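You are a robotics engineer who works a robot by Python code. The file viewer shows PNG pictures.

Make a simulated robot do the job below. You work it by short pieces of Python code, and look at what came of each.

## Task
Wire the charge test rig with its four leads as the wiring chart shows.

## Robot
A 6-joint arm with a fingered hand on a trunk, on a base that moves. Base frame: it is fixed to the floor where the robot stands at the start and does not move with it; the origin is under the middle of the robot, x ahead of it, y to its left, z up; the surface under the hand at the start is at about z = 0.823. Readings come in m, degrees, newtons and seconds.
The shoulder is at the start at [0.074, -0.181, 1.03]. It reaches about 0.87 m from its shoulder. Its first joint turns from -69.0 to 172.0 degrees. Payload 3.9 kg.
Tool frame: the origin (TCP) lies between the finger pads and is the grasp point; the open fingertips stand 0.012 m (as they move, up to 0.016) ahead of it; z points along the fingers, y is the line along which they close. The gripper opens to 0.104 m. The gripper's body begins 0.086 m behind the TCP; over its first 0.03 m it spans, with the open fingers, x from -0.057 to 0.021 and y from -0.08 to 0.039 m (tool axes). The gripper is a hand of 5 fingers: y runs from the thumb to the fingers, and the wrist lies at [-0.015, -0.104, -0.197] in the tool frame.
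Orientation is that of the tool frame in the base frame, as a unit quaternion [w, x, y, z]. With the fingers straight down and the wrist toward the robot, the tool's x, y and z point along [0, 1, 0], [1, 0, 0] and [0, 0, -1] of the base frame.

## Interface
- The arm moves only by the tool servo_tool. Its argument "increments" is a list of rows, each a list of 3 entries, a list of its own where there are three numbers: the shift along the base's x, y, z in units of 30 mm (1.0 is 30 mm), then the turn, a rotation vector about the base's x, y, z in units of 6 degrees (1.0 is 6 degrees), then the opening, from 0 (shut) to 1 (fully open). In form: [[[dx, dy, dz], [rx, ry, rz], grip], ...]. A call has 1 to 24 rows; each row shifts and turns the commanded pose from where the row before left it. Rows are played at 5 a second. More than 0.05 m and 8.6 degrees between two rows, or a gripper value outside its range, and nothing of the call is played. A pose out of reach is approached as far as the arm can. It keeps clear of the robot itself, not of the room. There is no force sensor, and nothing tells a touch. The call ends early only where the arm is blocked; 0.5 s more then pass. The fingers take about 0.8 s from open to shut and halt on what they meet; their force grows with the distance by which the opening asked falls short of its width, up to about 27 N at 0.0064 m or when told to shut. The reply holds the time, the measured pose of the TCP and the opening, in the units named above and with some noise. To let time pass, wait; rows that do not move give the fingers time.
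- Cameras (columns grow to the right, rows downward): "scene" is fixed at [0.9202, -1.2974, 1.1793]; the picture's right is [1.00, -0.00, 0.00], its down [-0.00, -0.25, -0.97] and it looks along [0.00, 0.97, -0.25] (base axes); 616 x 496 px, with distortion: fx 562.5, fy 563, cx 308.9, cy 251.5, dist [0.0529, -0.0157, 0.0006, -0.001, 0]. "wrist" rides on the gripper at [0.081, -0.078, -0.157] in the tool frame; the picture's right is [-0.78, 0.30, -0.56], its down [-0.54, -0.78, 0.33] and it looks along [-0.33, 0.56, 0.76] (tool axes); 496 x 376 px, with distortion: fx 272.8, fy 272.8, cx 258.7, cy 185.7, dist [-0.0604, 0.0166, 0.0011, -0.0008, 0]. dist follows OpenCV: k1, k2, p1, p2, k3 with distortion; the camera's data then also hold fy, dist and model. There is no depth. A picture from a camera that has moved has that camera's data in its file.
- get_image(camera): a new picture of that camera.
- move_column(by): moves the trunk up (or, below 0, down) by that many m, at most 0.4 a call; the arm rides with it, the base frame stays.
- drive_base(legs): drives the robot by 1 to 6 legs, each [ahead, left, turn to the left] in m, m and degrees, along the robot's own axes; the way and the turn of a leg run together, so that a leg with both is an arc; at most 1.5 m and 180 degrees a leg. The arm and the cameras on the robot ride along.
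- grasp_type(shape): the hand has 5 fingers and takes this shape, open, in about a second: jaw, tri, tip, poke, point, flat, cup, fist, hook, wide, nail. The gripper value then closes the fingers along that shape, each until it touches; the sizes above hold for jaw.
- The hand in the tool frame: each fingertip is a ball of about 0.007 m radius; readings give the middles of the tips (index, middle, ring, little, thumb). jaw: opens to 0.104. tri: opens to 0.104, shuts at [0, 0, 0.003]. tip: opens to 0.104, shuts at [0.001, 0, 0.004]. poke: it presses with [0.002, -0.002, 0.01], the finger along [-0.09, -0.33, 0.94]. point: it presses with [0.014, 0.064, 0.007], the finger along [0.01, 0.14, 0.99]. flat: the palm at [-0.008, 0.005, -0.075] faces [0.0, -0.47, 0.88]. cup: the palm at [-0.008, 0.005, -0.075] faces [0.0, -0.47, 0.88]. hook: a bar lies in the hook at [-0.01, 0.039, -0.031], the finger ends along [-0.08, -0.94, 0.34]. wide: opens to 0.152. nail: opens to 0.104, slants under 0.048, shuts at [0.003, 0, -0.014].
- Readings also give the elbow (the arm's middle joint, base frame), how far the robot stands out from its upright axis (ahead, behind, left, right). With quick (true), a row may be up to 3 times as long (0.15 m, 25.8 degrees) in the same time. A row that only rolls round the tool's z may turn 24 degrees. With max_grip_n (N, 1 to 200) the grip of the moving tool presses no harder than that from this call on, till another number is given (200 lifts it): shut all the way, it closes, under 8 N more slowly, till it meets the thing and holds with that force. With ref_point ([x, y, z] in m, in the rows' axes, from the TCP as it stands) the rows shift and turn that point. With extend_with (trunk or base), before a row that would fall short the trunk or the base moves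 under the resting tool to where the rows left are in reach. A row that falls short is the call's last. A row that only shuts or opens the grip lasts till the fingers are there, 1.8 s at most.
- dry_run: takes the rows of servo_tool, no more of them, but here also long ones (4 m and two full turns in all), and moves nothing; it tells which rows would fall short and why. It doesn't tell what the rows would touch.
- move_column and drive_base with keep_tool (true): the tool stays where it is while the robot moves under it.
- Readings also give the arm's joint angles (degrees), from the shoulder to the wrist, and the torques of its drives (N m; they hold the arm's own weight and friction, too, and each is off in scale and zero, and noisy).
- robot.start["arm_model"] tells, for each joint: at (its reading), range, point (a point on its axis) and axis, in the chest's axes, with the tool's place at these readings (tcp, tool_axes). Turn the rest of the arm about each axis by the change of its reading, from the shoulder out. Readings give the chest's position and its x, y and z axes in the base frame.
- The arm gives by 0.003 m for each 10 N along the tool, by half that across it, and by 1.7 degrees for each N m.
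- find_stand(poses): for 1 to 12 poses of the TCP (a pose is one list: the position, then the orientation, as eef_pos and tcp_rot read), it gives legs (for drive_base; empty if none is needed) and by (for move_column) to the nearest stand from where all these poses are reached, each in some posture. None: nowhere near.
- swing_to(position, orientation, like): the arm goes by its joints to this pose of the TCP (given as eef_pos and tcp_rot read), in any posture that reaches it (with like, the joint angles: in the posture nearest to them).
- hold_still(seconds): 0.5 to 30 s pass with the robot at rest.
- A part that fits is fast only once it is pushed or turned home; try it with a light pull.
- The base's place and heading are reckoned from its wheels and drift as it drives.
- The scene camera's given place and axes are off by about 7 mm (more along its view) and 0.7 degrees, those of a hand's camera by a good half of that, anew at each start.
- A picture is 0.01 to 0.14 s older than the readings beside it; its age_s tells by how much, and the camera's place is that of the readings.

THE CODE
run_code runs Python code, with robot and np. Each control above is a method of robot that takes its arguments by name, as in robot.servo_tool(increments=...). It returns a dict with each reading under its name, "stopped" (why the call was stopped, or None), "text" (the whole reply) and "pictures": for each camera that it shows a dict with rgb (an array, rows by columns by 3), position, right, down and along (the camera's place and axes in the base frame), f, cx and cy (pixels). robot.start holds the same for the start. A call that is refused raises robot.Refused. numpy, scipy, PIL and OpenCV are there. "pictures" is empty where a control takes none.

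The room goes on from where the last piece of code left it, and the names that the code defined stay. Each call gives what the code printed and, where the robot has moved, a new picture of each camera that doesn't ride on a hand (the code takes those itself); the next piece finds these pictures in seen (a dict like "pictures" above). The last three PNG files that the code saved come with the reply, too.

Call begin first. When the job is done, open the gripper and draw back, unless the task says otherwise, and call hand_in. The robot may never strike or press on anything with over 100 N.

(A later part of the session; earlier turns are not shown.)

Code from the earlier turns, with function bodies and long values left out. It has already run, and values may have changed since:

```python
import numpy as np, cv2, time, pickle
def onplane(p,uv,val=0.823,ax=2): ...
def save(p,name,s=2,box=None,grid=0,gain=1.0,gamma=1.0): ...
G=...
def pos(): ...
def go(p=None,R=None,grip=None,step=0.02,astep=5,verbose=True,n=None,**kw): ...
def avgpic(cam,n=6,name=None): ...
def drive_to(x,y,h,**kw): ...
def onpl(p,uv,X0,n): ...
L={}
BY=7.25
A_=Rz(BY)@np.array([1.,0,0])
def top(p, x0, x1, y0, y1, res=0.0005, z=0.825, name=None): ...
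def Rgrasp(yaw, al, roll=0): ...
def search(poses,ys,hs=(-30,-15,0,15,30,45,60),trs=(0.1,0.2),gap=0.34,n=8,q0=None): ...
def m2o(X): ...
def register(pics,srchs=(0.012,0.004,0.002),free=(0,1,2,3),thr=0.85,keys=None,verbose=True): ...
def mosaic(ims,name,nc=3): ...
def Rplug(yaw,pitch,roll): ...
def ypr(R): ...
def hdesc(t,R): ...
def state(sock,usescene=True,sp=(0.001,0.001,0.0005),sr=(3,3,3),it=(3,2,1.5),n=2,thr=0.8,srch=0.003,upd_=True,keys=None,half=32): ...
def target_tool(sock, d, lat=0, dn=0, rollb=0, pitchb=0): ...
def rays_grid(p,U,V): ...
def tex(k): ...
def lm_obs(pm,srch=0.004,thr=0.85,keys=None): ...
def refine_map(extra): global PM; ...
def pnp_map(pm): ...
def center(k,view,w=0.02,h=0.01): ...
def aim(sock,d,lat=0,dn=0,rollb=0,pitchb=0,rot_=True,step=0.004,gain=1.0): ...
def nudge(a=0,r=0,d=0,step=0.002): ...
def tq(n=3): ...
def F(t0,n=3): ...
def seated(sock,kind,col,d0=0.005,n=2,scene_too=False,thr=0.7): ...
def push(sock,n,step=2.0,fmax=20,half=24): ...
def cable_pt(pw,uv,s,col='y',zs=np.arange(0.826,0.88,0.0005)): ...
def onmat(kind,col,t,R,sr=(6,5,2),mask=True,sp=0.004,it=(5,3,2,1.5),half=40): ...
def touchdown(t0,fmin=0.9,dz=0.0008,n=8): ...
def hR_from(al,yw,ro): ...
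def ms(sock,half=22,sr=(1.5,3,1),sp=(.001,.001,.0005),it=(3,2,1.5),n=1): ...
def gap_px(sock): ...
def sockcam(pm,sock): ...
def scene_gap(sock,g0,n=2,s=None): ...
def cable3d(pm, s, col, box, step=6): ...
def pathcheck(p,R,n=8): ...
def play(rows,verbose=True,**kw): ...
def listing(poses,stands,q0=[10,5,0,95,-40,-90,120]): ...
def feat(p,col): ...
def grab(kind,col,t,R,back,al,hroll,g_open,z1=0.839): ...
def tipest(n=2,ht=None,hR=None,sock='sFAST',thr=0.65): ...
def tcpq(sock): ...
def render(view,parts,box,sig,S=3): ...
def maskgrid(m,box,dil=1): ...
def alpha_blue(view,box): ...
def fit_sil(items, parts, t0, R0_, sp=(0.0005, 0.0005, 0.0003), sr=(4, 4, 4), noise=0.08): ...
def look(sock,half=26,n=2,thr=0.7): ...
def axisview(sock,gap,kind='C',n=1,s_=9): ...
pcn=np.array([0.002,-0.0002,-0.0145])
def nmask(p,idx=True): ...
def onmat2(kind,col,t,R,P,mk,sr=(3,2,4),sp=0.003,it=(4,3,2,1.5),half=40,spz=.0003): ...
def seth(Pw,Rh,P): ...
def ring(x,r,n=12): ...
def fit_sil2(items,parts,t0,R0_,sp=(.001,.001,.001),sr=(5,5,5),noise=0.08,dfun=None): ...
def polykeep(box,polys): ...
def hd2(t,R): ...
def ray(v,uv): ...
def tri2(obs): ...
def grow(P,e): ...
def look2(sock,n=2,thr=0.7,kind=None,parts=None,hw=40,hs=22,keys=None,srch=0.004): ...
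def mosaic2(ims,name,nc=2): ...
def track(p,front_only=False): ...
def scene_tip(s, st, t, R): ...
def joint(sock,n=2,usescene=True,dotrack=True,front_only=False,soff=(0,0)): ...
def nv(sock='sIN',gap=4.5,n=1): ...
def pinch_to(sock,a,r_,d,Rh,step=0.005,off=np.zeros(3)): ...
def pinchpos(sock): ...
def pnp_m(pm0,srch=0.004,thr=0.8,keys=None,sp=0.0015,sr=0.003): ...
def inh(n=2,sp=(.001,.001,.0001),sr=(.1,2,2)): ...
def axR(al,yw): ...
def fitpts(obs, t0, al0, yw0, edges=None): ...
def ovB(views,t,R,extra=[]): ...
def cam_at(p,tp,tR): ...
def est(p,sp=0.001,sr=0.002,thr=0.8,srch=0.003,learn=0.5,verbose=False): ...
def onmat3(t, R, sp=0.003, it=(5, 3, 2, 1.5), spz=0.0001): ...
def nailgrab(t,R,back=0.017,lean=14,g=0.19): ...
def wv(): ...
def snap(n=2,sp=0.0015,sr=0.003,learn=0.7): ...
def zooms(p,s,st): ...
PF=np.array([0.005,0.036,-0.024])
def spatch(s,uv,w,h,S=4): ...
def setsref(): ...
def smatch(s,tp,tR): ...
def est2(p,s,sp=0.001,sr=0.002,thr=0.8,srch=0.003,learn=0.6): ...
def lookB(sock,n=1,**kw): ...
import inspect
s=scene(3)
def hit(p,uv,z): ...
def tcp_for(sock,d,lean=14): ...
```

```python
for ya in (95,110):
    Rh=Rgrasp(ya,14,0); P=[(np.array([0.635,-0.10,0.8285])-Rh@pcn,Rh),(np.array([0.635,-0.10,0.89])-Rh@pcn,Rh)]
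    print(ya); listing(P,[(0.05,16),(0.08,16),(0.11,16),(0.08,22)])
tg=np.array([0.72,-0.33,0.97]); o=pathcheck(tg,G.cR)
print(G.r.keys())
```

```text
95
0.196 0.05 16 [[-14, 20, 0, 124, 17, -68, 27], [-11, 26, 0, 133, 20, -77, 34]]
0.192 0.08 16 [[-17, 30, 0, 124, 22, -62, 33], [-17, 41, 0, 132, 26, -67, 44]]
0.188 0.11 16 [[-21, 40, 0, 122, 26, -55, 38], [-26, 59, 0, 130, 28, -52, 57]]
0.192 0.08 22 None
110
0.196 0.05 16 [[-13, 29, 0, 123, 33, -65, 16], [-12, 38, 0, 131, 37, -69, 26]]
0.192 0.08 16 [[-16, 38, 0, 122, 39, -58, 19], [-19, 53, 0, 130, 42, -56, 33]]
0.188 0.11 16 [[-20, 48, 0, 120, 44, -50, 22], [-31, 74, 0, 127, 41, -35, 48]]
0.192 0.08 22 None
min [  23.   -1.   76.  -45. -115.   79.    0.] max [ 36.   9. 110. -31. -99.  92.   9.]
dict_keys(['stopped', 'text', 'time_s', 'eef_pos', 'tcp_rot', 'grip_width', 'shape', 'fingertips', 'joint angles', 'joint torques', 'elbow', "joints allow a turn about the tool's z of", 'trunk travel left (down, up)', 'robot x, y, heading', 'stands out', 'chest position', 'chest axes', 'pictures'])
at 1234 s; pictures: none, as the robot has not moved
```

```python
Rn=Rgrasp(25,14,0); tg=np.array([0.83,-0.37,0.97]); o=pathcheck(tg,Rn)
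go(tg,Rn,step=0.015,verbose=False)
r=drive_to(0.196,0.055,16)
print(G.r['robot x, y, heading'],G.r['joint angles'],G.cp,pos())
p=avgpic('wrist',2); save(p,'a.png',2)
T=register([p],srchs=(0.02,0.005,0.003),thr=0.8)
```

```text
min [  31.   10.   73.  -30. -103.   72.    0.] max [ 38.  14.  96. -21. -97.  91.   0.]
base [0.1968, 0.0515, 16.1] None []
t 1237.3 pos [ 0.8131 -0.1921  0.9725] err mm [0. 0. 0.] deg [0. 0. 0.] w 0.0215 q [31.0, 13.8, 0.0, 96.6, -21.5, -103.5, 71.8] stop None
[0.1968, 0.0515, 16.1] [31.0, 13.8, 0.0, 96.6, -21.5, -103.5, 71.8] [ 0.8131 -0.1921  0.9725] [ 0.8131 -0.1921  0.9725]
[['tSLOW', 'tTEST', 'tGER', 'sOUT', 'tIN', 'tCHA', 'tMET', 'sPH', 'tPH', 'bP', 'tbM', 'tbP', 'tADA', 'tPTER', 's12M', 's12P', 't12P', 's4M', 's4P', 't4M', 't4P', 'tBEN', 'tCH', 'tPLY', 'd4', 'k2', 'c4']] dx mm [ 1.1148 -6.7774 -1.8575] yaw -0.048892293292416684 rms px 2.95836378241947
[['tSLOW', 'tTEST', 'tGER', 'sOUT', 'tIN', 'tMET', 'sPH', 'tPH', 'bP', 'tbM', 'tbP', 'tADA', 's12M', 's12P', 't12P', 's4M', 's4P', 't4M', 't4P', 'tBEN', 'tCH', 'tPLY', 'd4', 'k2']] dx mm [ 0.2391  0.0014 -0.0983] yaw 0.06296562184164954 rms px 0.420623376038288
[['tSLOW', 'tGER', 'tIN', 'tMET', 'sPH', 'tPH', 'bP', 'tbM', 'tbP', 'tADA', 's12M', 's12P', 't12P', 's4M', 's4P', 't4M', 't4P', 'tBEN', 'tCH', 'tPLY', 'd4', 'k2']] dx mm [-0.1052  0.0319  0.1102] yaw -0.021655786660667233 rms px 0.21307621724785705
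at 1237 s; pictures: scene, a.png
```

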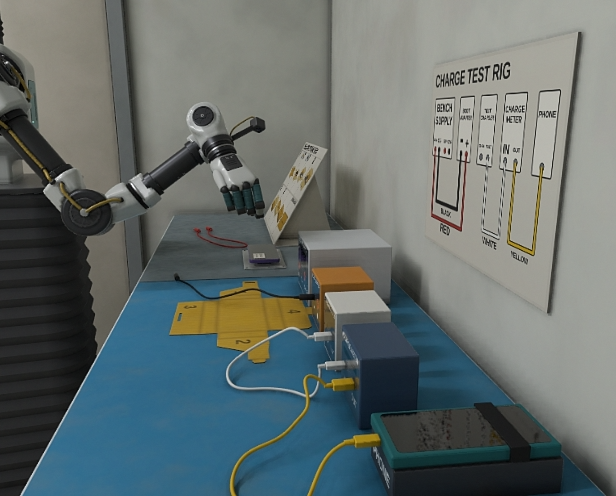

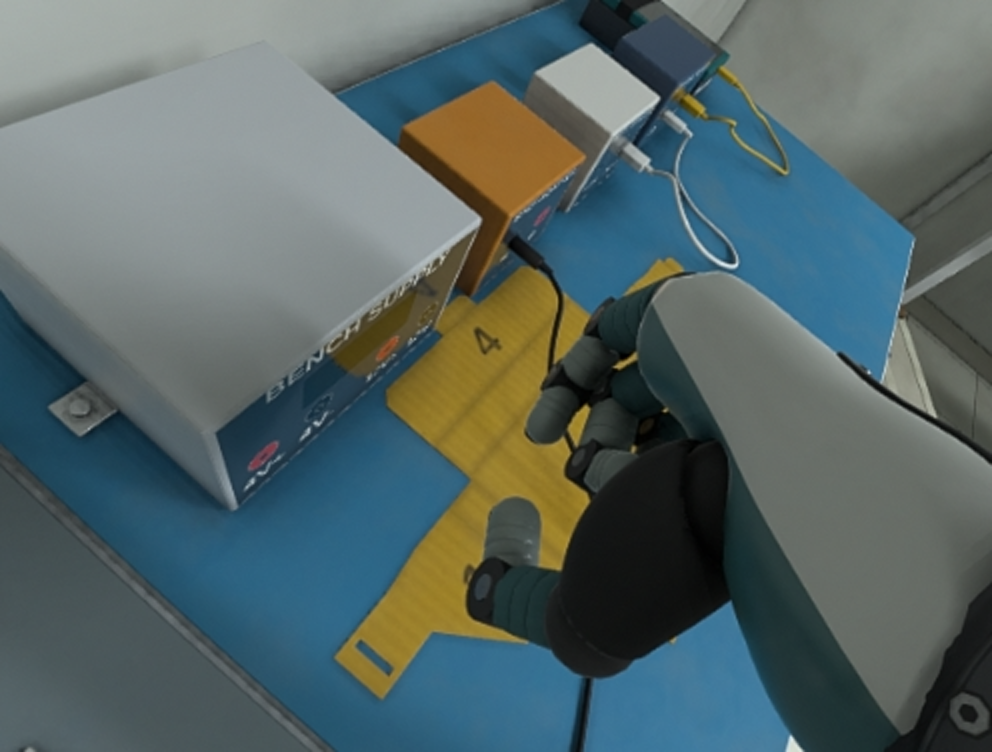

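```python
Rh=Rgrasp(100,14,0); pl=m2o(np.array([0.636,-0.10,0.8285])); tg=pl+[0,0,0.07]-Rh@pcn
mid=np.array([0.72,-0.15,0.96]); Rm=Rgrasp(60,14,0)
o=pathcheck(mid,Rm); go(mid,Rm,step=0.02,astep=6,verbose=False)
o=pathcheck(tg,Rh)
if o[:,-1].max()<1: go(tg,Rh,step=0.015,astep=6)
p=avgpic('wrist',2); save(p,'a.png',2); q=cam_at(p,G.cp,G.cR); top(q,0.58,0.70,-0.17,-0.03,res=0.0002,z=0.8285,name='b.png');
```

```text
min [  10.   14.  100.  -19. -103.   56.    0.] max [  28.   22.  126.    3. -100.   69.    0.]
min [-17.  25. 128.   7. -97.  40.   0.] max [  7.  41. 134.  29. -68.  55.   0.]
t 1242.0 pos [ 0.63   -0.1133  0.8806] err mm [-1.  -0.6 -0.3] deg [ 0.1 -0.2  0. ] w 0.0215 q [-18.3, 41.7, 0.0, 135.1, 28.1, -67.1, 40.7] stop None
at 1242 s; pictures: scene, a.png, b.png
```

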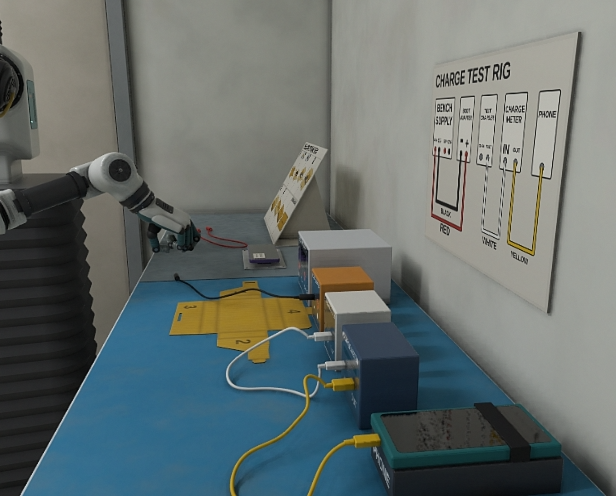

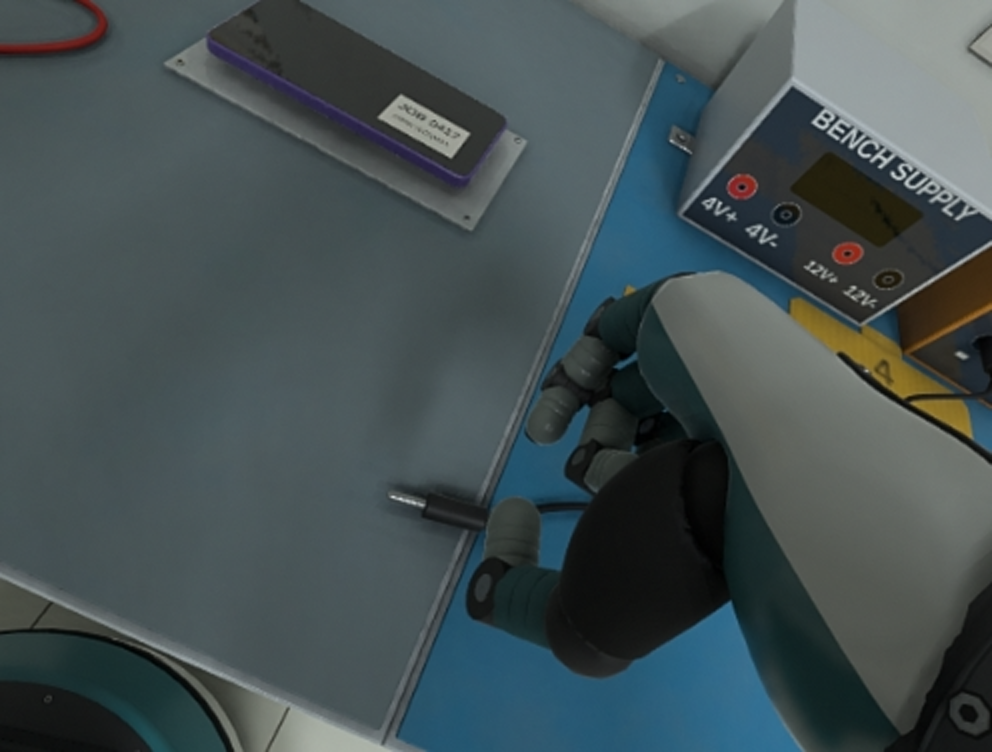

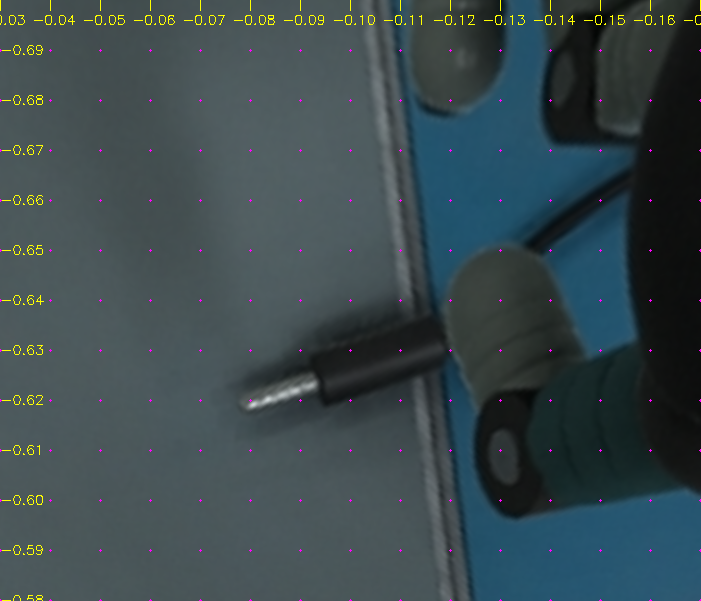

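```python
print(G.T[1], m2o(np.array([0.63,-0.1,0.8237])))
G.col='k'; t=np.array([0.623,-0.0935,0.8285]); R=Rplug(108,0,0)
t,R,rel,im=onmat3(t,R)
Rh=Rgrasp(ypr(R)[0],14,0); o=pathcheck(t-0.017*R[:,0]+[0,0,0.005]-Rh@pcn,Rh)
mosaic([im],'c.png')
```

```text
[-0.0057 -0.0194 -0.003 ] [ 0.6251 -0.1143  0.8207]
plug [ 0.6236 -0.0937  0.8285] [108.7   0.1   0. ] pinch rel (ahead,left,up) mm [-22.   -0.4  66.9]
min [-17.  33. 125.  29. -67.  21.   0.] max [-17.  40. 133.  33. -62.  37.   0.]
at 1242 s; pictures: c.png
```

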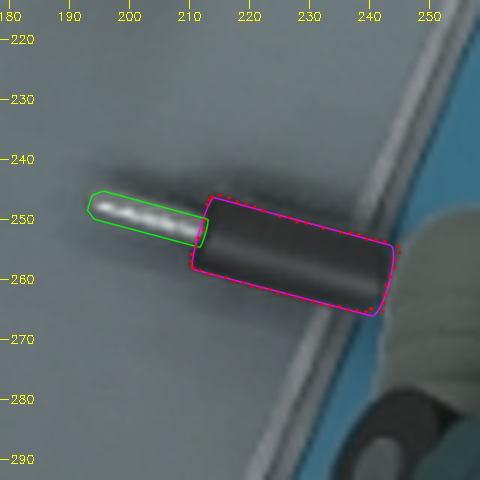

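```python
t[2]=0.8272
t,R,ims=nailgrab(t,R); mosaic(ims,'c.png'); print(G.cp,G.cp+G.cR@pcn)
```

```text
min [-17.  37. 128.  29. -67.  25.   0.] max [-17.  40. 133.  35. -63.  38.   0.]
plug [ 0.6233 -0.0941  0.8272] [109.    0.3   0. ] pinch rel (ahead,left,up) mm [-16.9  -0.4  27.9]
plug [ 0.6239 -0.0943  0.8272] [108.9   0.2   0. ] pinch rel (ahead,left,up) mm [-16.6   0.5  11. ]
z cmd 0.8194 read 0.8180 [-0.1  0.1 -0.1]
z cmd 0.8186 read 0.8181 [-0.1 -0.   0. ]
z cmd 0.8178 read 0.8175 [0.1 0.1 0.1]
z cmd 0.8170 read 0.8165 [ 0.  -0.   0.2]
z cmd 0.8162 read 0.8165 [-0.1  0.1 -0. ]
z cmd 0.8154 read 0.8160 [ 0.1 -0.3 -1.6]
plug [ 0.6229 -0.094   0.8272] [108.5   0.3   0. ] pinch rel (ahead,left,up) mm [-17.6  -1.    2.7]
[ 0.6291 -0.1088  0.8154] [ 0.6294 -0.1104  0.83  ]
at 1252 s; pictures: scene, c.png
```

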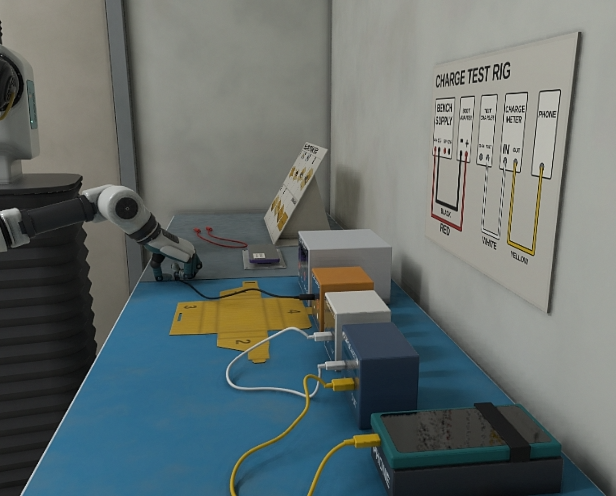

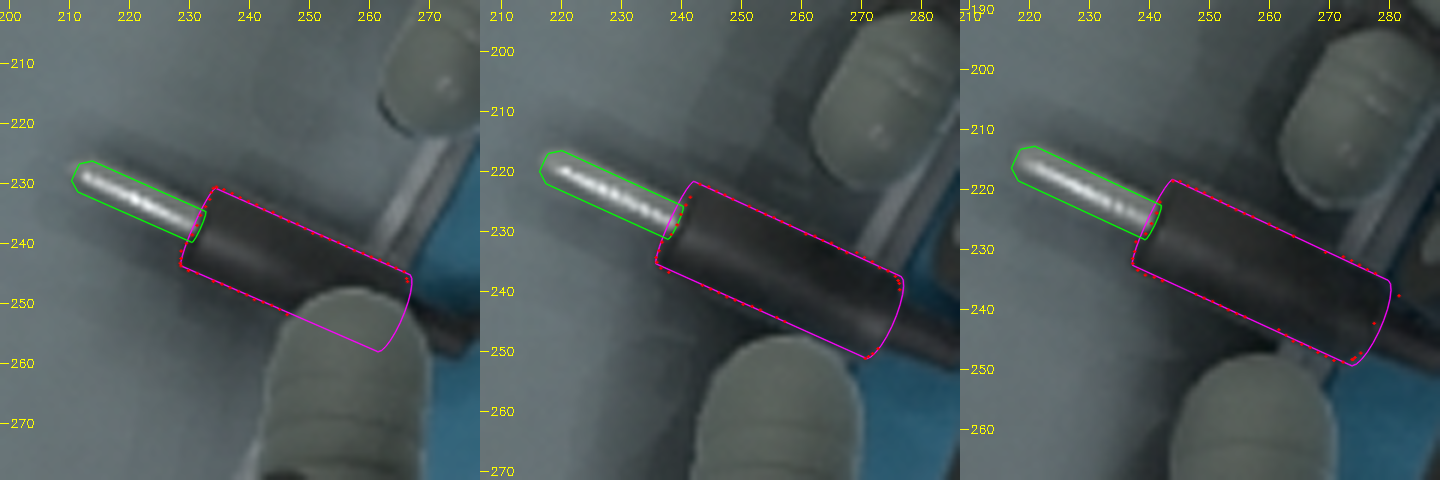

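```python
go(G.cp+[0,0,0.0005],verbose=False)
go(grip=0,max_grip_n=5,n=3,verbose=False); i0=wv()
go(G.cp+[0,0,0.012],step=0.004,verbose=False); i1=wv()
go(grip=0,max_grip_n=12,n=3,verbose=False); i2=wv()
mosaic([i0,i1,i2],'c.png')
```

```text
[  4.4   8.5 -13.9   2.8 -12.9 -15.2] 0.0057
[  2.9   9.6 -13.3   1.7 -12.1 -15.5] 0.0045
[  4.4   8.1 -13.4   2.9 -12.  -15.4] 0.0049
at 1256 s; pictures: scene, c.png
```

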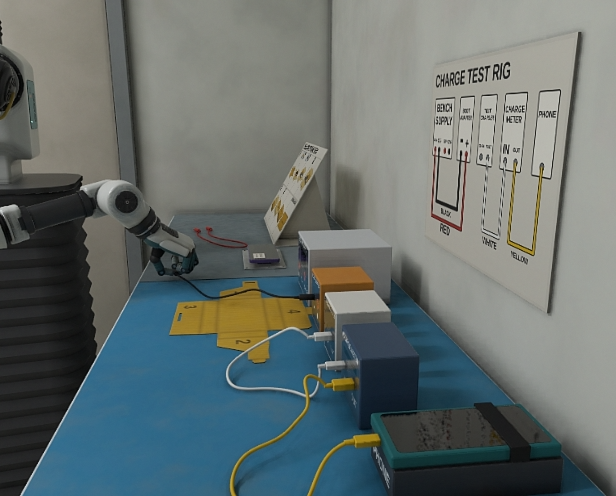

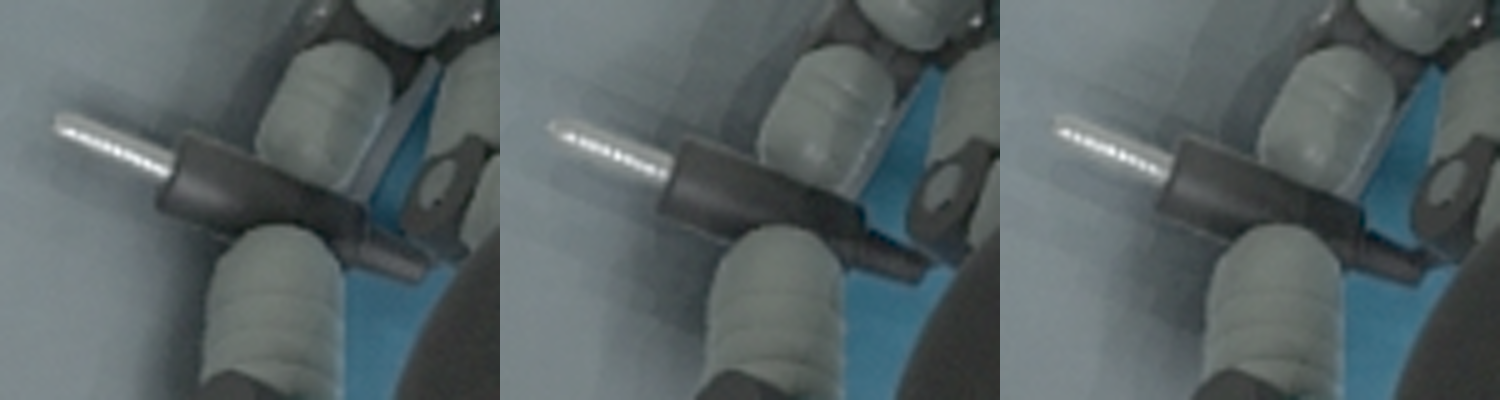

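```python
go(grip=0,max_grip_n=15,n=2,verbose=False)
go(G.cp+[0,0,0.035],step=0.008,verbose=False)
for P_,ya in [((0.68,-0.125,0.885),72),((0.76,-0.16,0.885),35)]:
    Rh=Rgrasp(ya,14,0); tg=m2o(np.array(P_))-Rh@pcn; o=pathcheck(tg,Rh)
    assert o[:,-1].max()<1
    go(tg,Rh,step=0.012,astep=4)
i0=wv(); p=avgpic('wrist',1); save(p,'a.png',2); mosaic([i0],'c.png')
```

```text
min [-17.  22. 126.   5. -80.  33.   0.] max [ -7.  40. 131.  32. -65.  50.   0.]
t 1260.3 pos [ 0.6755 -0.1375  0.8684] err mm [-0.4 -0.   1. ] deg [ 0.2  0.1 -0. ] w 0.0042 q [-7.8, 22.4, 0.0, 126.8, 5.1, -79.8, 50.8] stop None
min [ -5.  11. 103. -19. -89.  52.   0.] max [ 12.  20. 124.   2. -81.  72.   0.]
t 1262.7 pos [ 0.7572 -0.1722  0.8679] err mm [0.3 0.3 0.5] deg [-0.   0.1  0.1] w 0.0042 q [11.7, 11.3, 0.0, 104.5, -19.6, -89.8, 71.9] stop None
[  4.4   8.1 -13.4   2.9 -12.  -15.4] 0.0042
at 1263 s; pictures: scene, a.png, c.png
```

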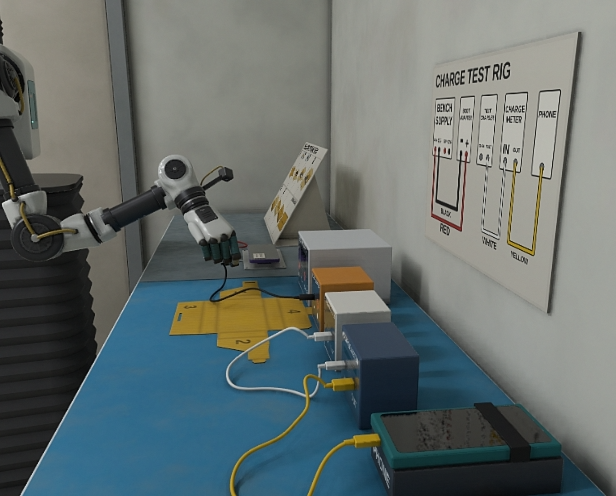

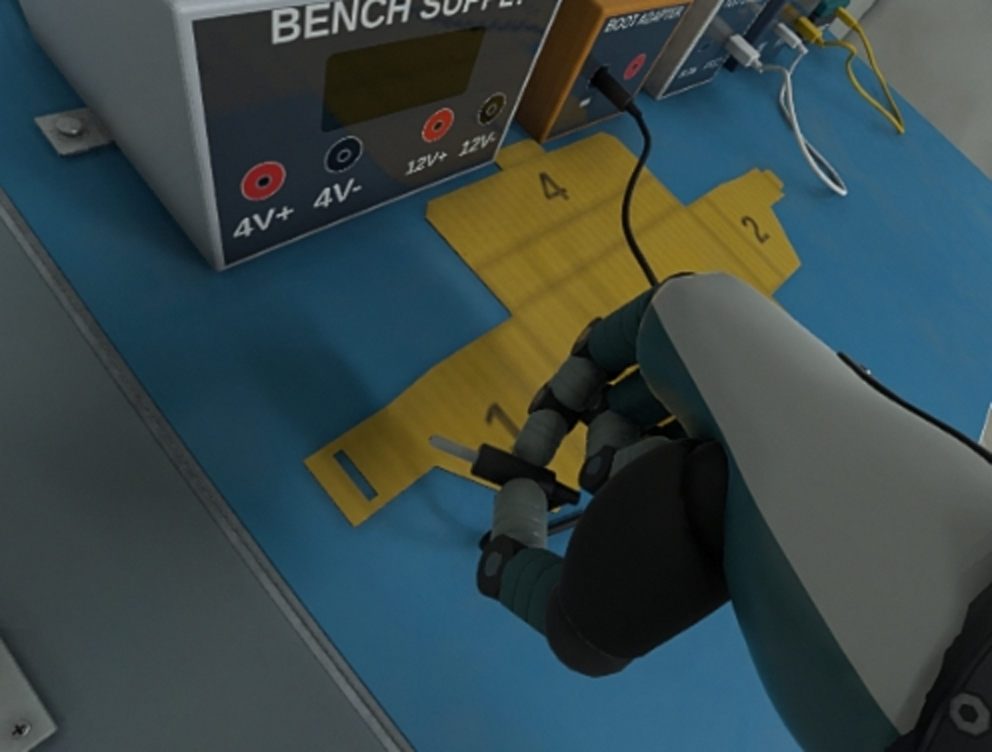

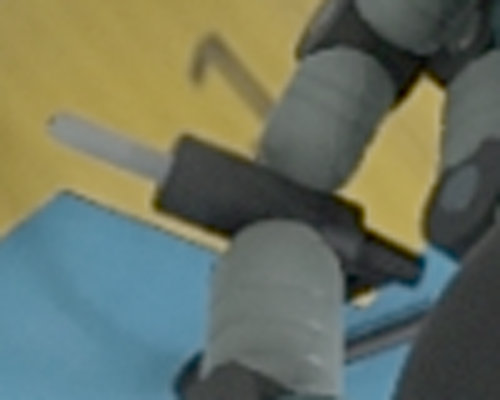

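```python
print(PF,pcn)
G.ht=np.array([17.8,-3.3,-6.9])*1e-3; G.hR=axR(14.2,-1.7)
tt,Rt=target_tool('s4M',-0.055,0,-0.014); tg=m2o(tt); Rg=G.T[0]@Rt; o=pathcheck(tg,Rg)
assert o[:,-1].max()<1
go(tg,Rg,step=0.01,astep=4)
p=avgpic('wrist',2); T=register([p],srchs=(0.006,0.003),thr=0.8)
G.off=np.zeros(6); est(p,sp=.004,sr=.008,learn=1,srch=0.005,verbose=True); print(G.off*1e3)
p,s,pt,st=snap(); zooms(p,s,st); save(p,'c.png',2);
```

```text
[ 0.005  0.036 -0.024] [ 0.002  -0.0002 -0.0145]
min [ 14.  10.  76. -29. -95.  75.   0.] max [ 30.  11. 101. -21. -90.  96.   0.]
t 1265.3 pos [ 0.8232 -0.2038  0.869 ] err mm [1.  0.4 0. ] deg [-0.4  0.1  0.3] w 0.0041 q [29.7, 10.0, 0.0, 77.1, -30.0, -95.4, 95.1] stop None
[['bP', 'tbM', 'tBOOT', 's12P', 't12M', 't12P', 's4P', 't4M', 't4P', 'tBEN', 'tCH', 'tPLY', 'd4', 'c4']] dx mm [-1.1294  1.9721  2.8059] yaw -0.003934647987177332 rms px 0.12725789573097432
[['bP', 'tbM', 'tBOOT', 's12P', 't12M', 't12P', 's4P', 't4M', 't4P', 'tBEN', 'tCH', 'tPLY', 'd4', 'c4']] dx mm [-0.0035 -0.0132 -0.0083] yaw -0.0008186629651311825 rms px 0.1267208097824023
[('bP', 0.3), ('tbM', 0.3), ('tBOOT', 0.2), ('s12P', 0.6), ('t12M', 0.6), ('t12P', 0.5), ('s4P', 0.1), ('t4M', 0.8), ('t4P', 0.7), ('tBEN', 0.4), ('tCH', 0.2), ('tPLY', 0.4), ('d4', 1.0), ('c4', 0.4)]
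[ 0.1393 -0.167   1.3515 -5.4368  4.3738  5.0983]
off [ 0.1 -0.2  1.4 -5.4  4.5  5.1] ['bP', 'tbM', 'tBOOT', 's12P', 't12M', 't12P', 's4P', 't4M', 't4P', 'tBEN', 'tCH', 'tPLY', 'd4', 'c4'] [  4.4   8.1 -13.4   2.9 -12.  -15.4]
scene box [np.int64(239), np.int64(253), np.int64(285), np.int64(277)]
at 1265 s; pictures: scene, a.png, b.png, c.png
```

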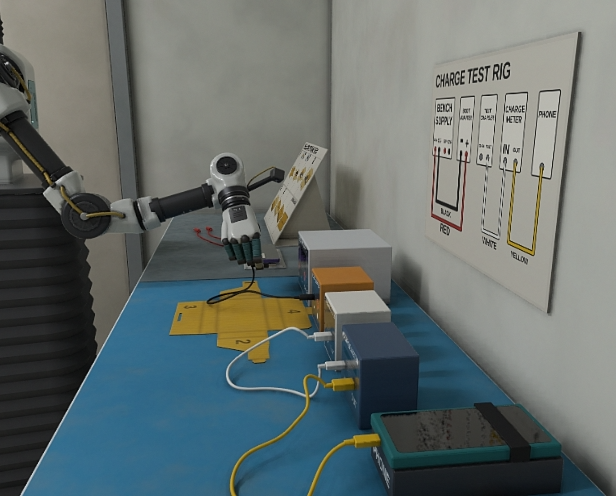

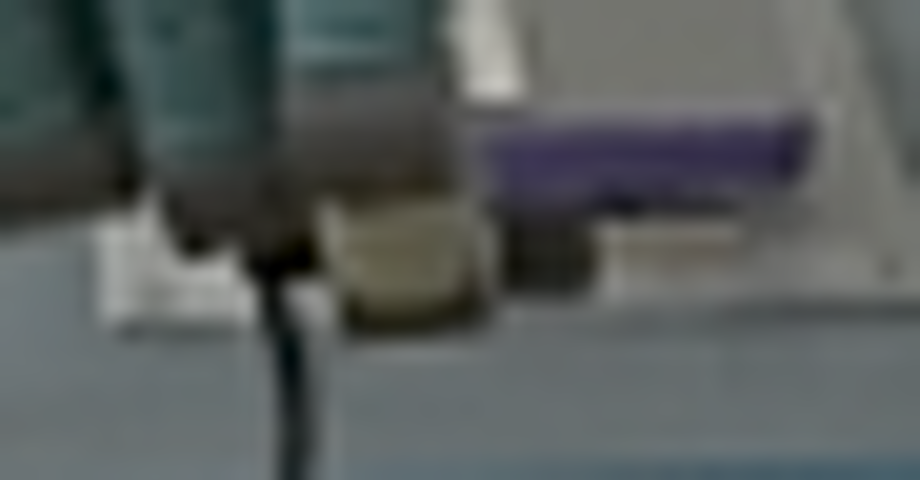

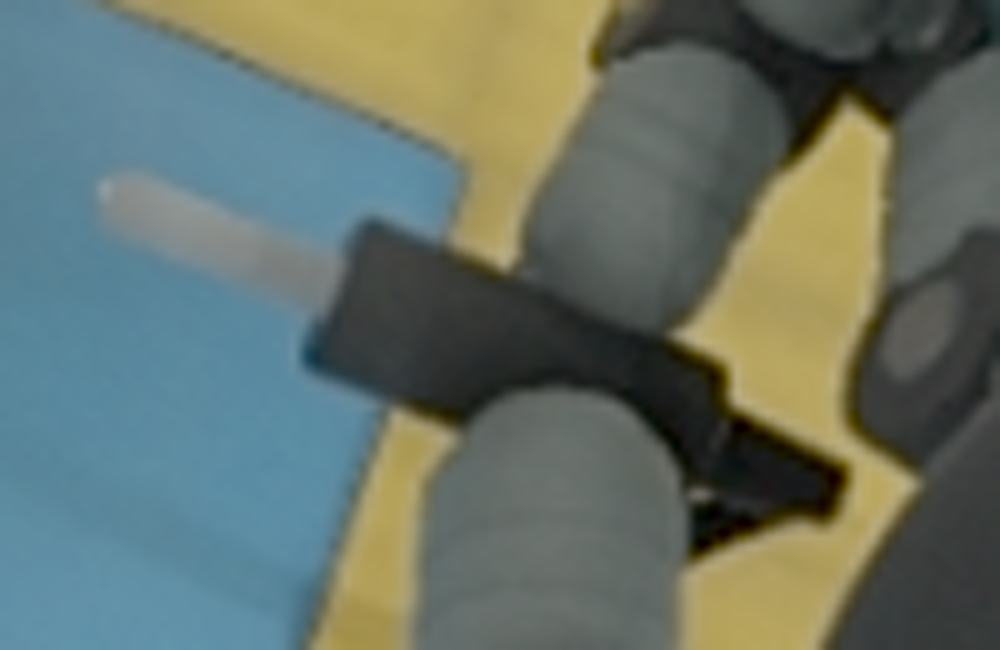

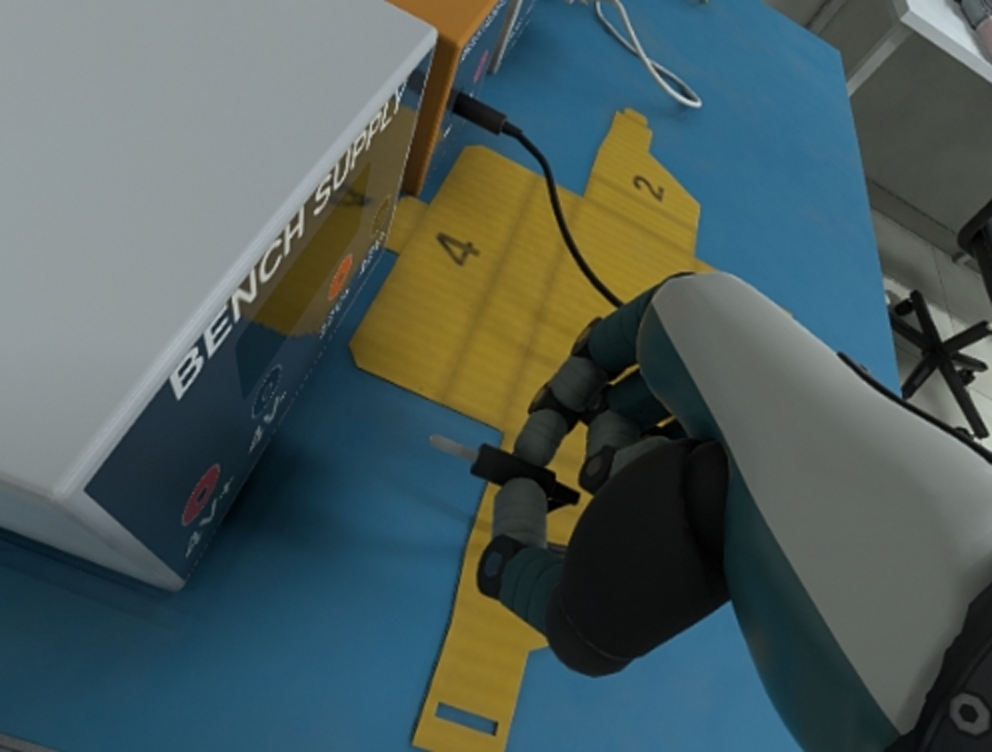

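```python
nudge(0,0,25,step=0.008)
p,s,pt,st=snap(); zooms(p,s,st)
```

```text
off [-0.7 -1.   0.4 -5.7  5.4  4.4] ['tbM', 's12M', 's12P', 't12M', 't12P', 's4M', 's4P', 't4M', 't4P', 'tBEN', 'tCH', 'd4', 'c4'] [  4.4   8.1 -13.4   2.9 -12.  -15.4]
scene box [np.int64(239), np.int64(265), np.int64(285), np.int64(289)]
at 1267 s; pictures: scene, a.png, b.png
```

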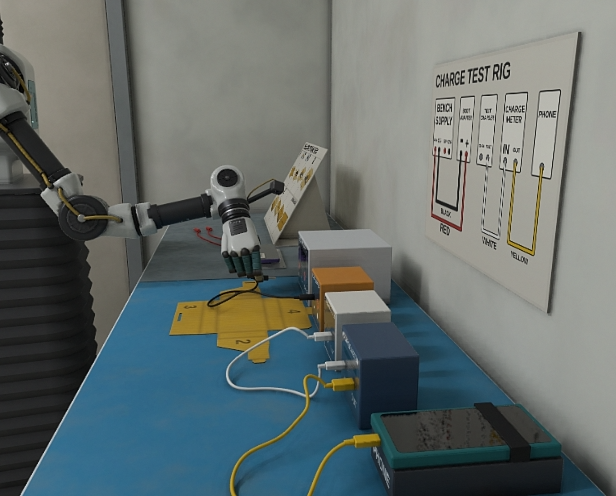

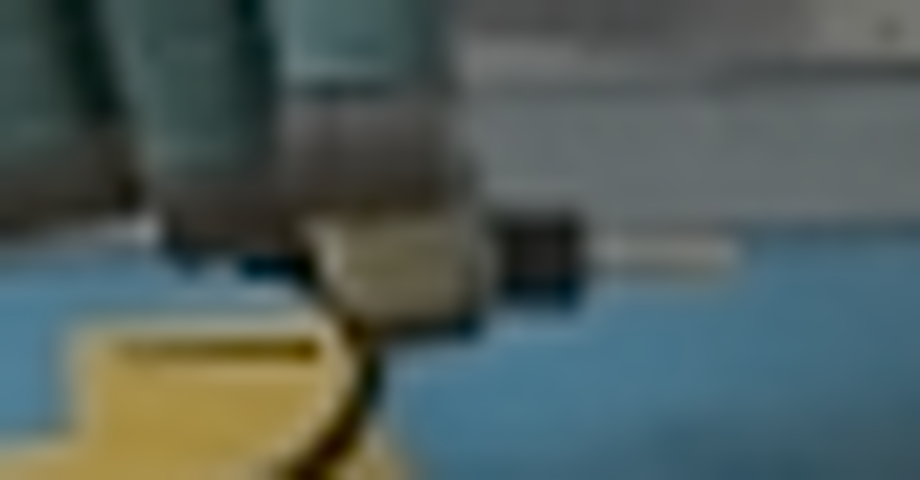

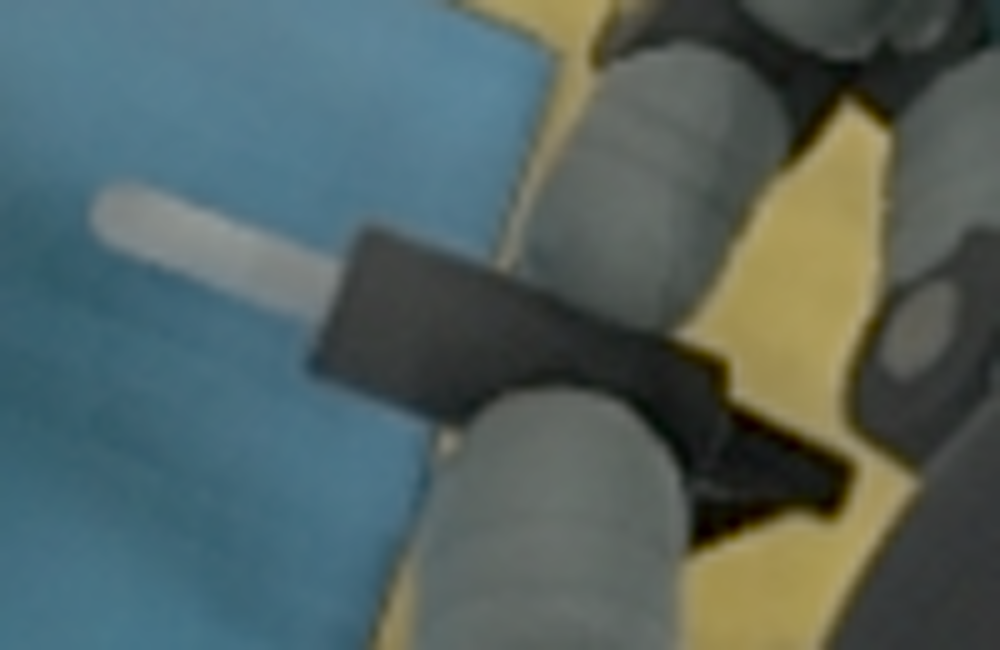

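```python
W=lambda x,y:np.array([205+x/10-.5,200+y/10-.5])
def Sx(b,x,y): return np.array([b[0]+x/20-.5,b[1]+y/20-.5])
b=(239,265)
obs=[(pt,0.016,W(88,205),0.4,False),(pt,0.0,W(335,296),0.4,False),(pt,-0.036,W(847,492),0.7,False),
     (st,0.016,Sx(b,742,253),(0.4,0.2),True),(st,0.0,Sx(b,588,258),(0.4,0.2),True)]
t,R=fitpts(obs,G.ht,14,-1.7); print(t*1e3,np.degrees(np.arctan2(R[2,0],R[0,0])),np.degrees(np.arcsin(R[1,0])))
G.ht,G.hR=t,R; setsref()
ims=lookB('s4M',n=1); mosaic2(ims,'c.png')
```

```text
res [ 1.6  0.3 -1.4 -0.1 -1.  -0.5 -0.3  0.7 -0.4 -1.2  0.7  0.8]
[18.6067 -3.1251 -5.1202] 17.311570773302208 -2.538549515493932
tip [-53.75   2.84  16.02] axis [-1.1  3.5] off [-0.7 -1.   0.4 -5.7  5.5  4.4] 0.99 [-0.1 -0.1] ['tbM', 's12M', 's12P', 't12M', 't12P', 's4M', 's4P', 't4M', 't4P', 'tBEN', 'tCH', 'd4', 'c4'] [  4.4   8.1 -13.4   2.9 -12.  -15.4]
at 1267 s; pictures: c.png
```

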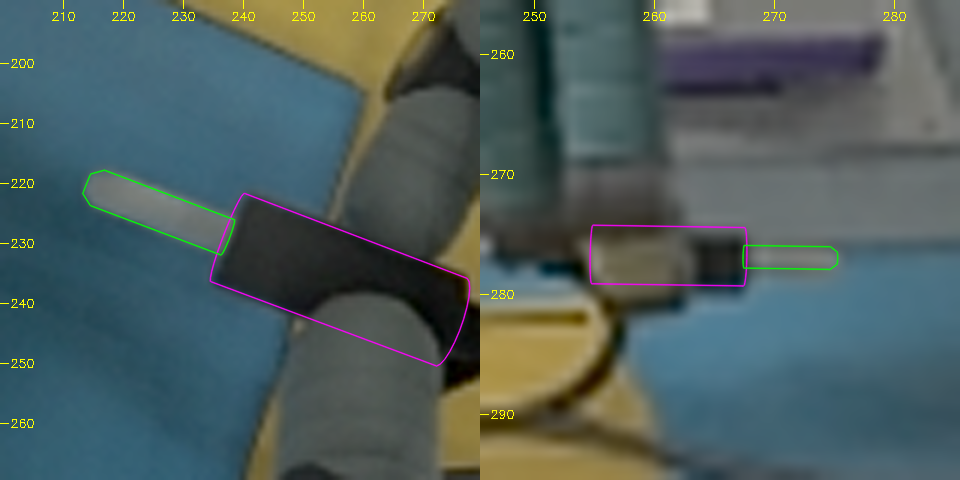

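```python
go(grip=0,max_grip_n=19,n=2,verbose=False)
aim('s4M',-0.028,0,0,rot_=False,step=0.006)
ims=lookB('s4M',n=2,thr=0.75); zooms(G.st['p'],G.st['s'],G.st['st']); mosaic2(ims,'c.png')
```

```text
tip [-28.36   0.26  -0.02] axis [-1.1  3.4] off [-1.  -1.3  0.4 -5.8  4.9  4.1] 0.79 [-0.   0.3] ['s12P', 's4P', 't4P', 'tBEN', 'tCH', 'tPLY', 'd4', 'c4'] [  4.4   8.1 -13.4   2.9 -12.  -15.4]
scene box [np.int64(251), np.int64(257), np.int64(297), np.int64(281)]
at 1269 s; pictures: scene, a.png, b.png, c.png
```

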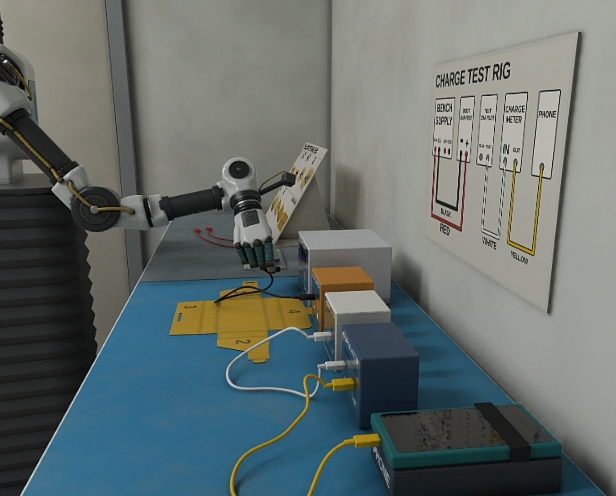

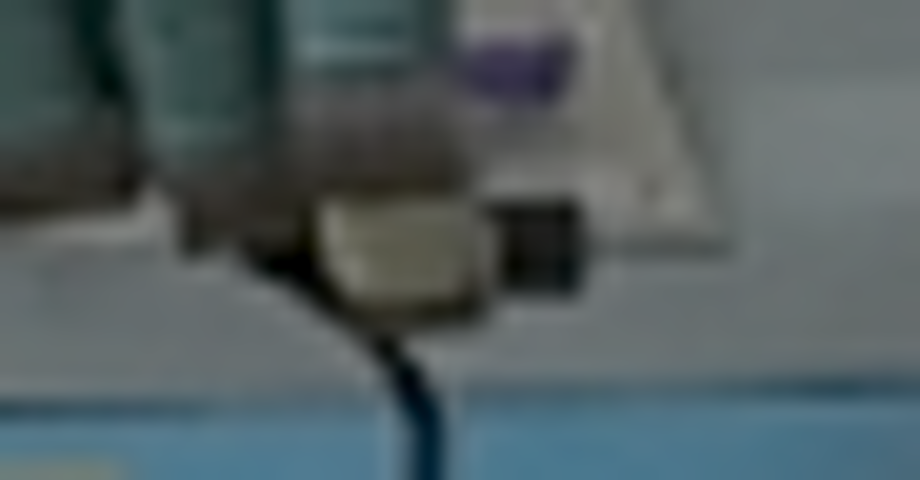

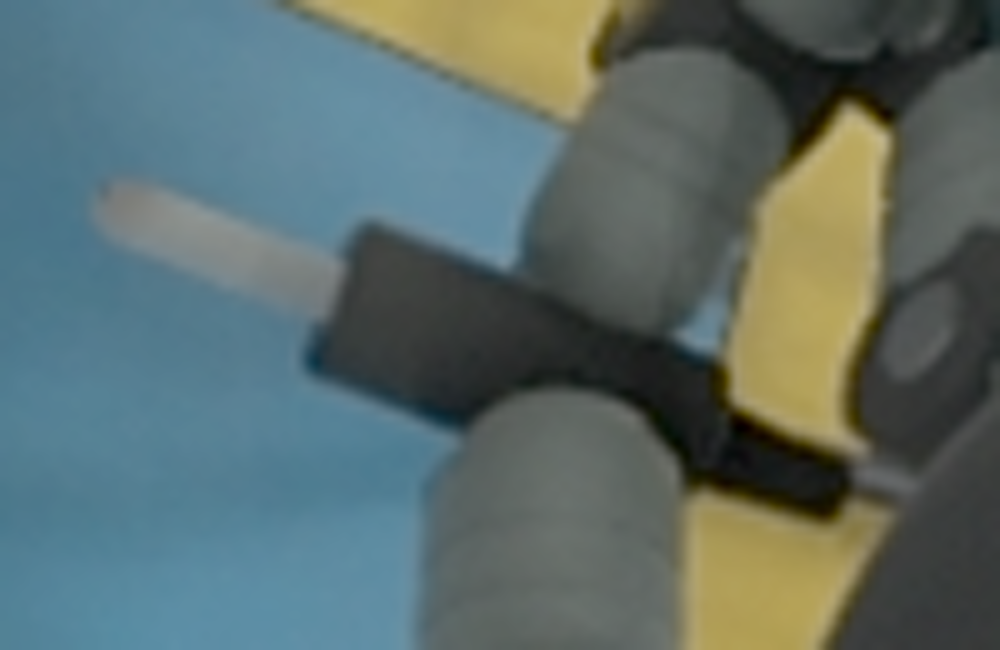

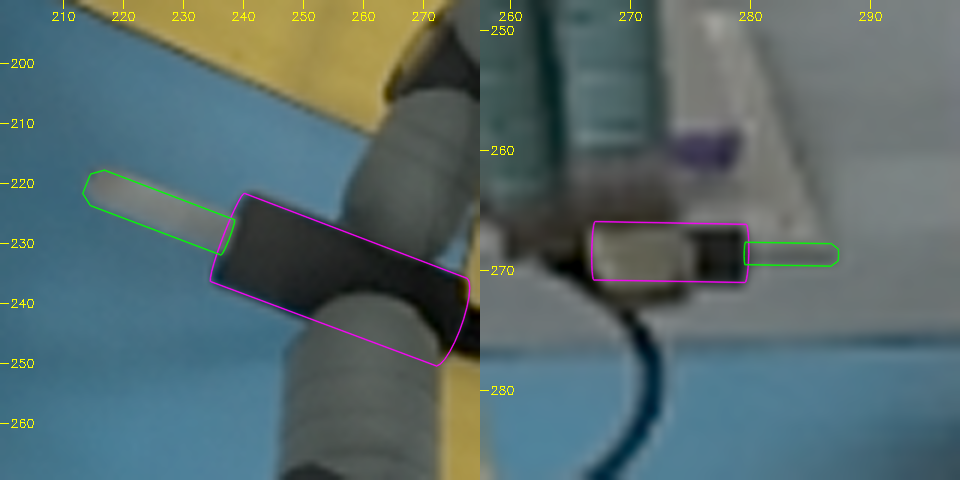

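```python
pt,st=G.st['pt'],G.st['st']; b=(251,257)
obs=[(pt,0.016,W(91,200),0.4,False),(pt,0.0,W(336,293),0.4,False),(pt,-0.036,W(845,493),0.7,False),
     (st,0.016,Sx(b,738,244),(0.4,0.35),True),(st,0.0,Sx(b,585,249),(0.4,0.2),True)]
t,R=fitpts(obs,G.ht,16,-2); print(t*1e3,np.degrees(np.arctan2(R[2,0],R[0,0])),np.degrees(np.arcsin(R[1,0])))
G.ht,G.hR=t,R; setsref()
ims=lookB('s4M',n=1,thr=0.75)
aim('s4M',-0.014,0,0,rot_=True,step=0.004)
ims=lookB('s4M',n=2,thr=0.75); zooms(G.st['p'],G.st['s'],G.st['st']); mosaic2(ims+[save(G.st['p'],None,1)],'c.png',3)
```

```text
res [ 1.5  0.3 -1.3 -0.1 -0.6 -0.4 -0.   0.7 -0.2 -0.8  0.2  0.6]
[18.6353 -2.9524 -5.2467] 17.370799569488167 -1.9718929271108219
tip [-28.36   0.61  -0.08] axis [-0.5  3.5] off [-1.  -1.4  0.3 -5.9  4.7  3.9] 0.99 [0. 0.] ['s12P', 's4P', 't4P', 'tBEN', 'tCH', 'tPLY', 'd4', 'c4'] [  4.4   8.1 -13.4   2.9 -12.  -15.4]
tip [-12.31   0.2    0.16] axis [ 0. -0.] off [ 0.7 -1.3  0.2 -6.   4.5  3.3] 0.73 [-0.   0.3] ['tBEN', 'tCH', 'd4', 'c4'] [  4.4   8.1 -13.4   2.9 -12.  -15.4]
scene box [np.int64(259), np.int64(257), np.int64(305), np.int64(281)]
at 1270 s; pictures: scene, a.png, b.png, c.png
```

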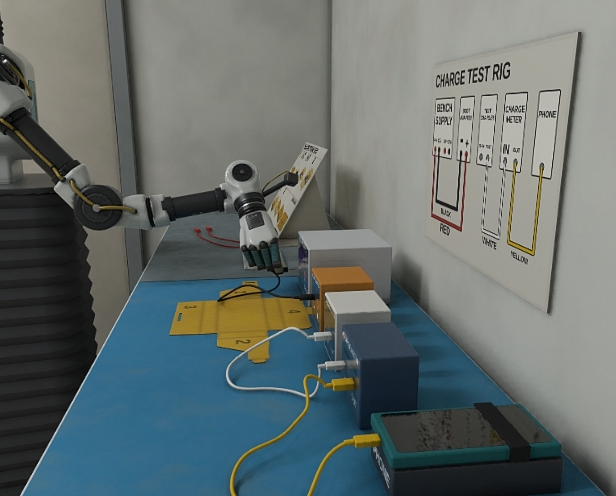

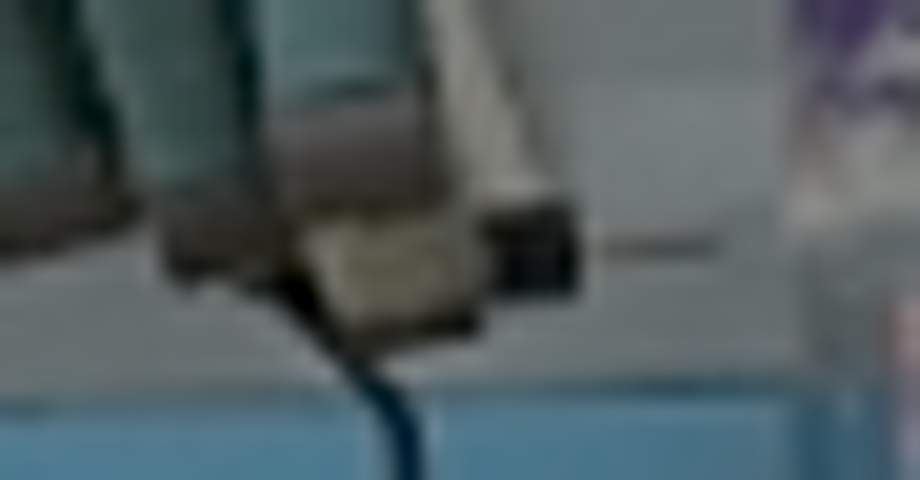

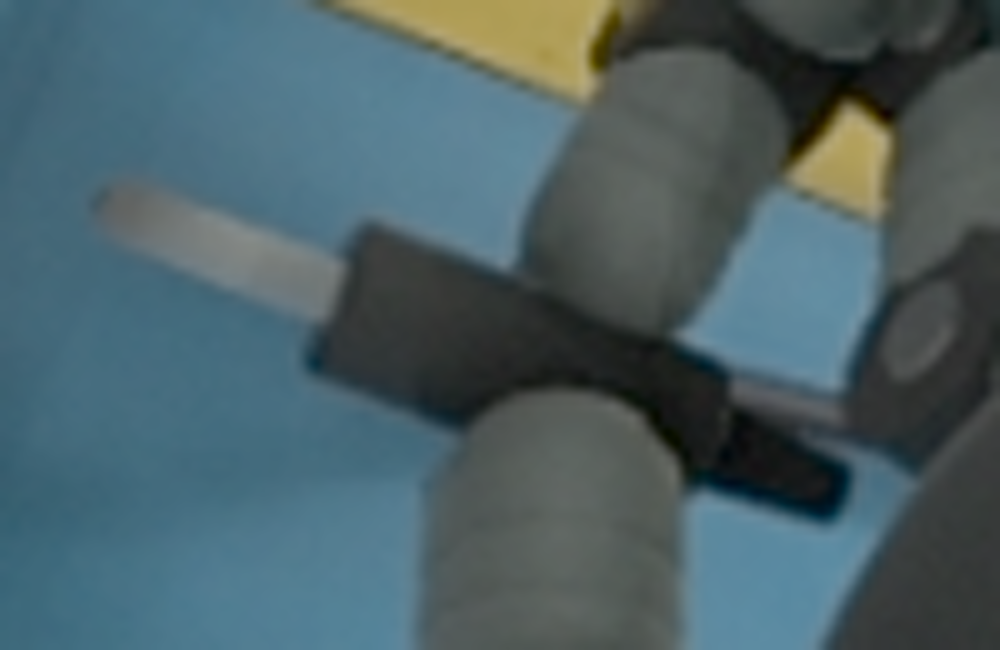

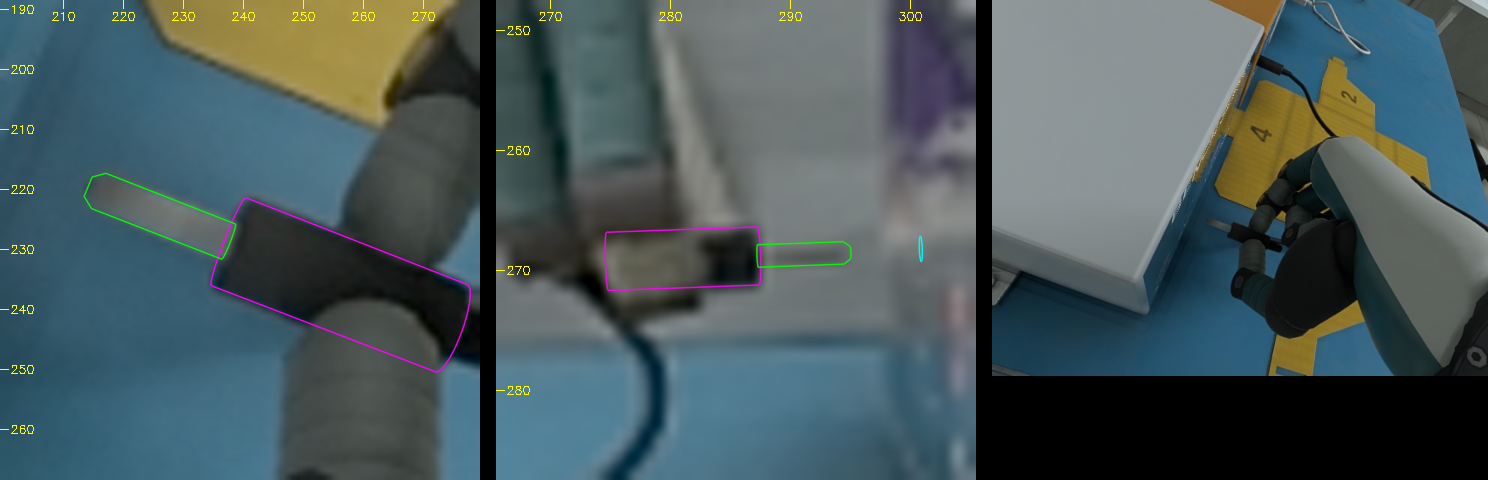

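```python
setsref(); t1=tq(4)
aim('s4M',-0.0035,0,0,rot_=False,step=0.003)
ims=lookB('s4M',n=2,thr=0.7); print(F(t1)); zooms(G.st['p'],G.st['s'],G.st['st']); mosaic2(ims+[save(G.st['p'],None,1)],'c.png',3)
```

```text
tip [-3.88 -0.33 -0.45] axis [ 0.1 -0. ] off [ 0.3 -1.   0.6 -6.7  4.2  2. ] 0.96 [0.5 0.1] ['d4', 'c4'] [  4.4   8.1 -13.4   2.9 -12.  -15.4]
[0.2 0.3 0.4]
scene box [np.int64(263), np.int64(257), np.int64(309), np.int64(281)]
at 1275 s; pictures: scene, a.png, b.png, c.png
```

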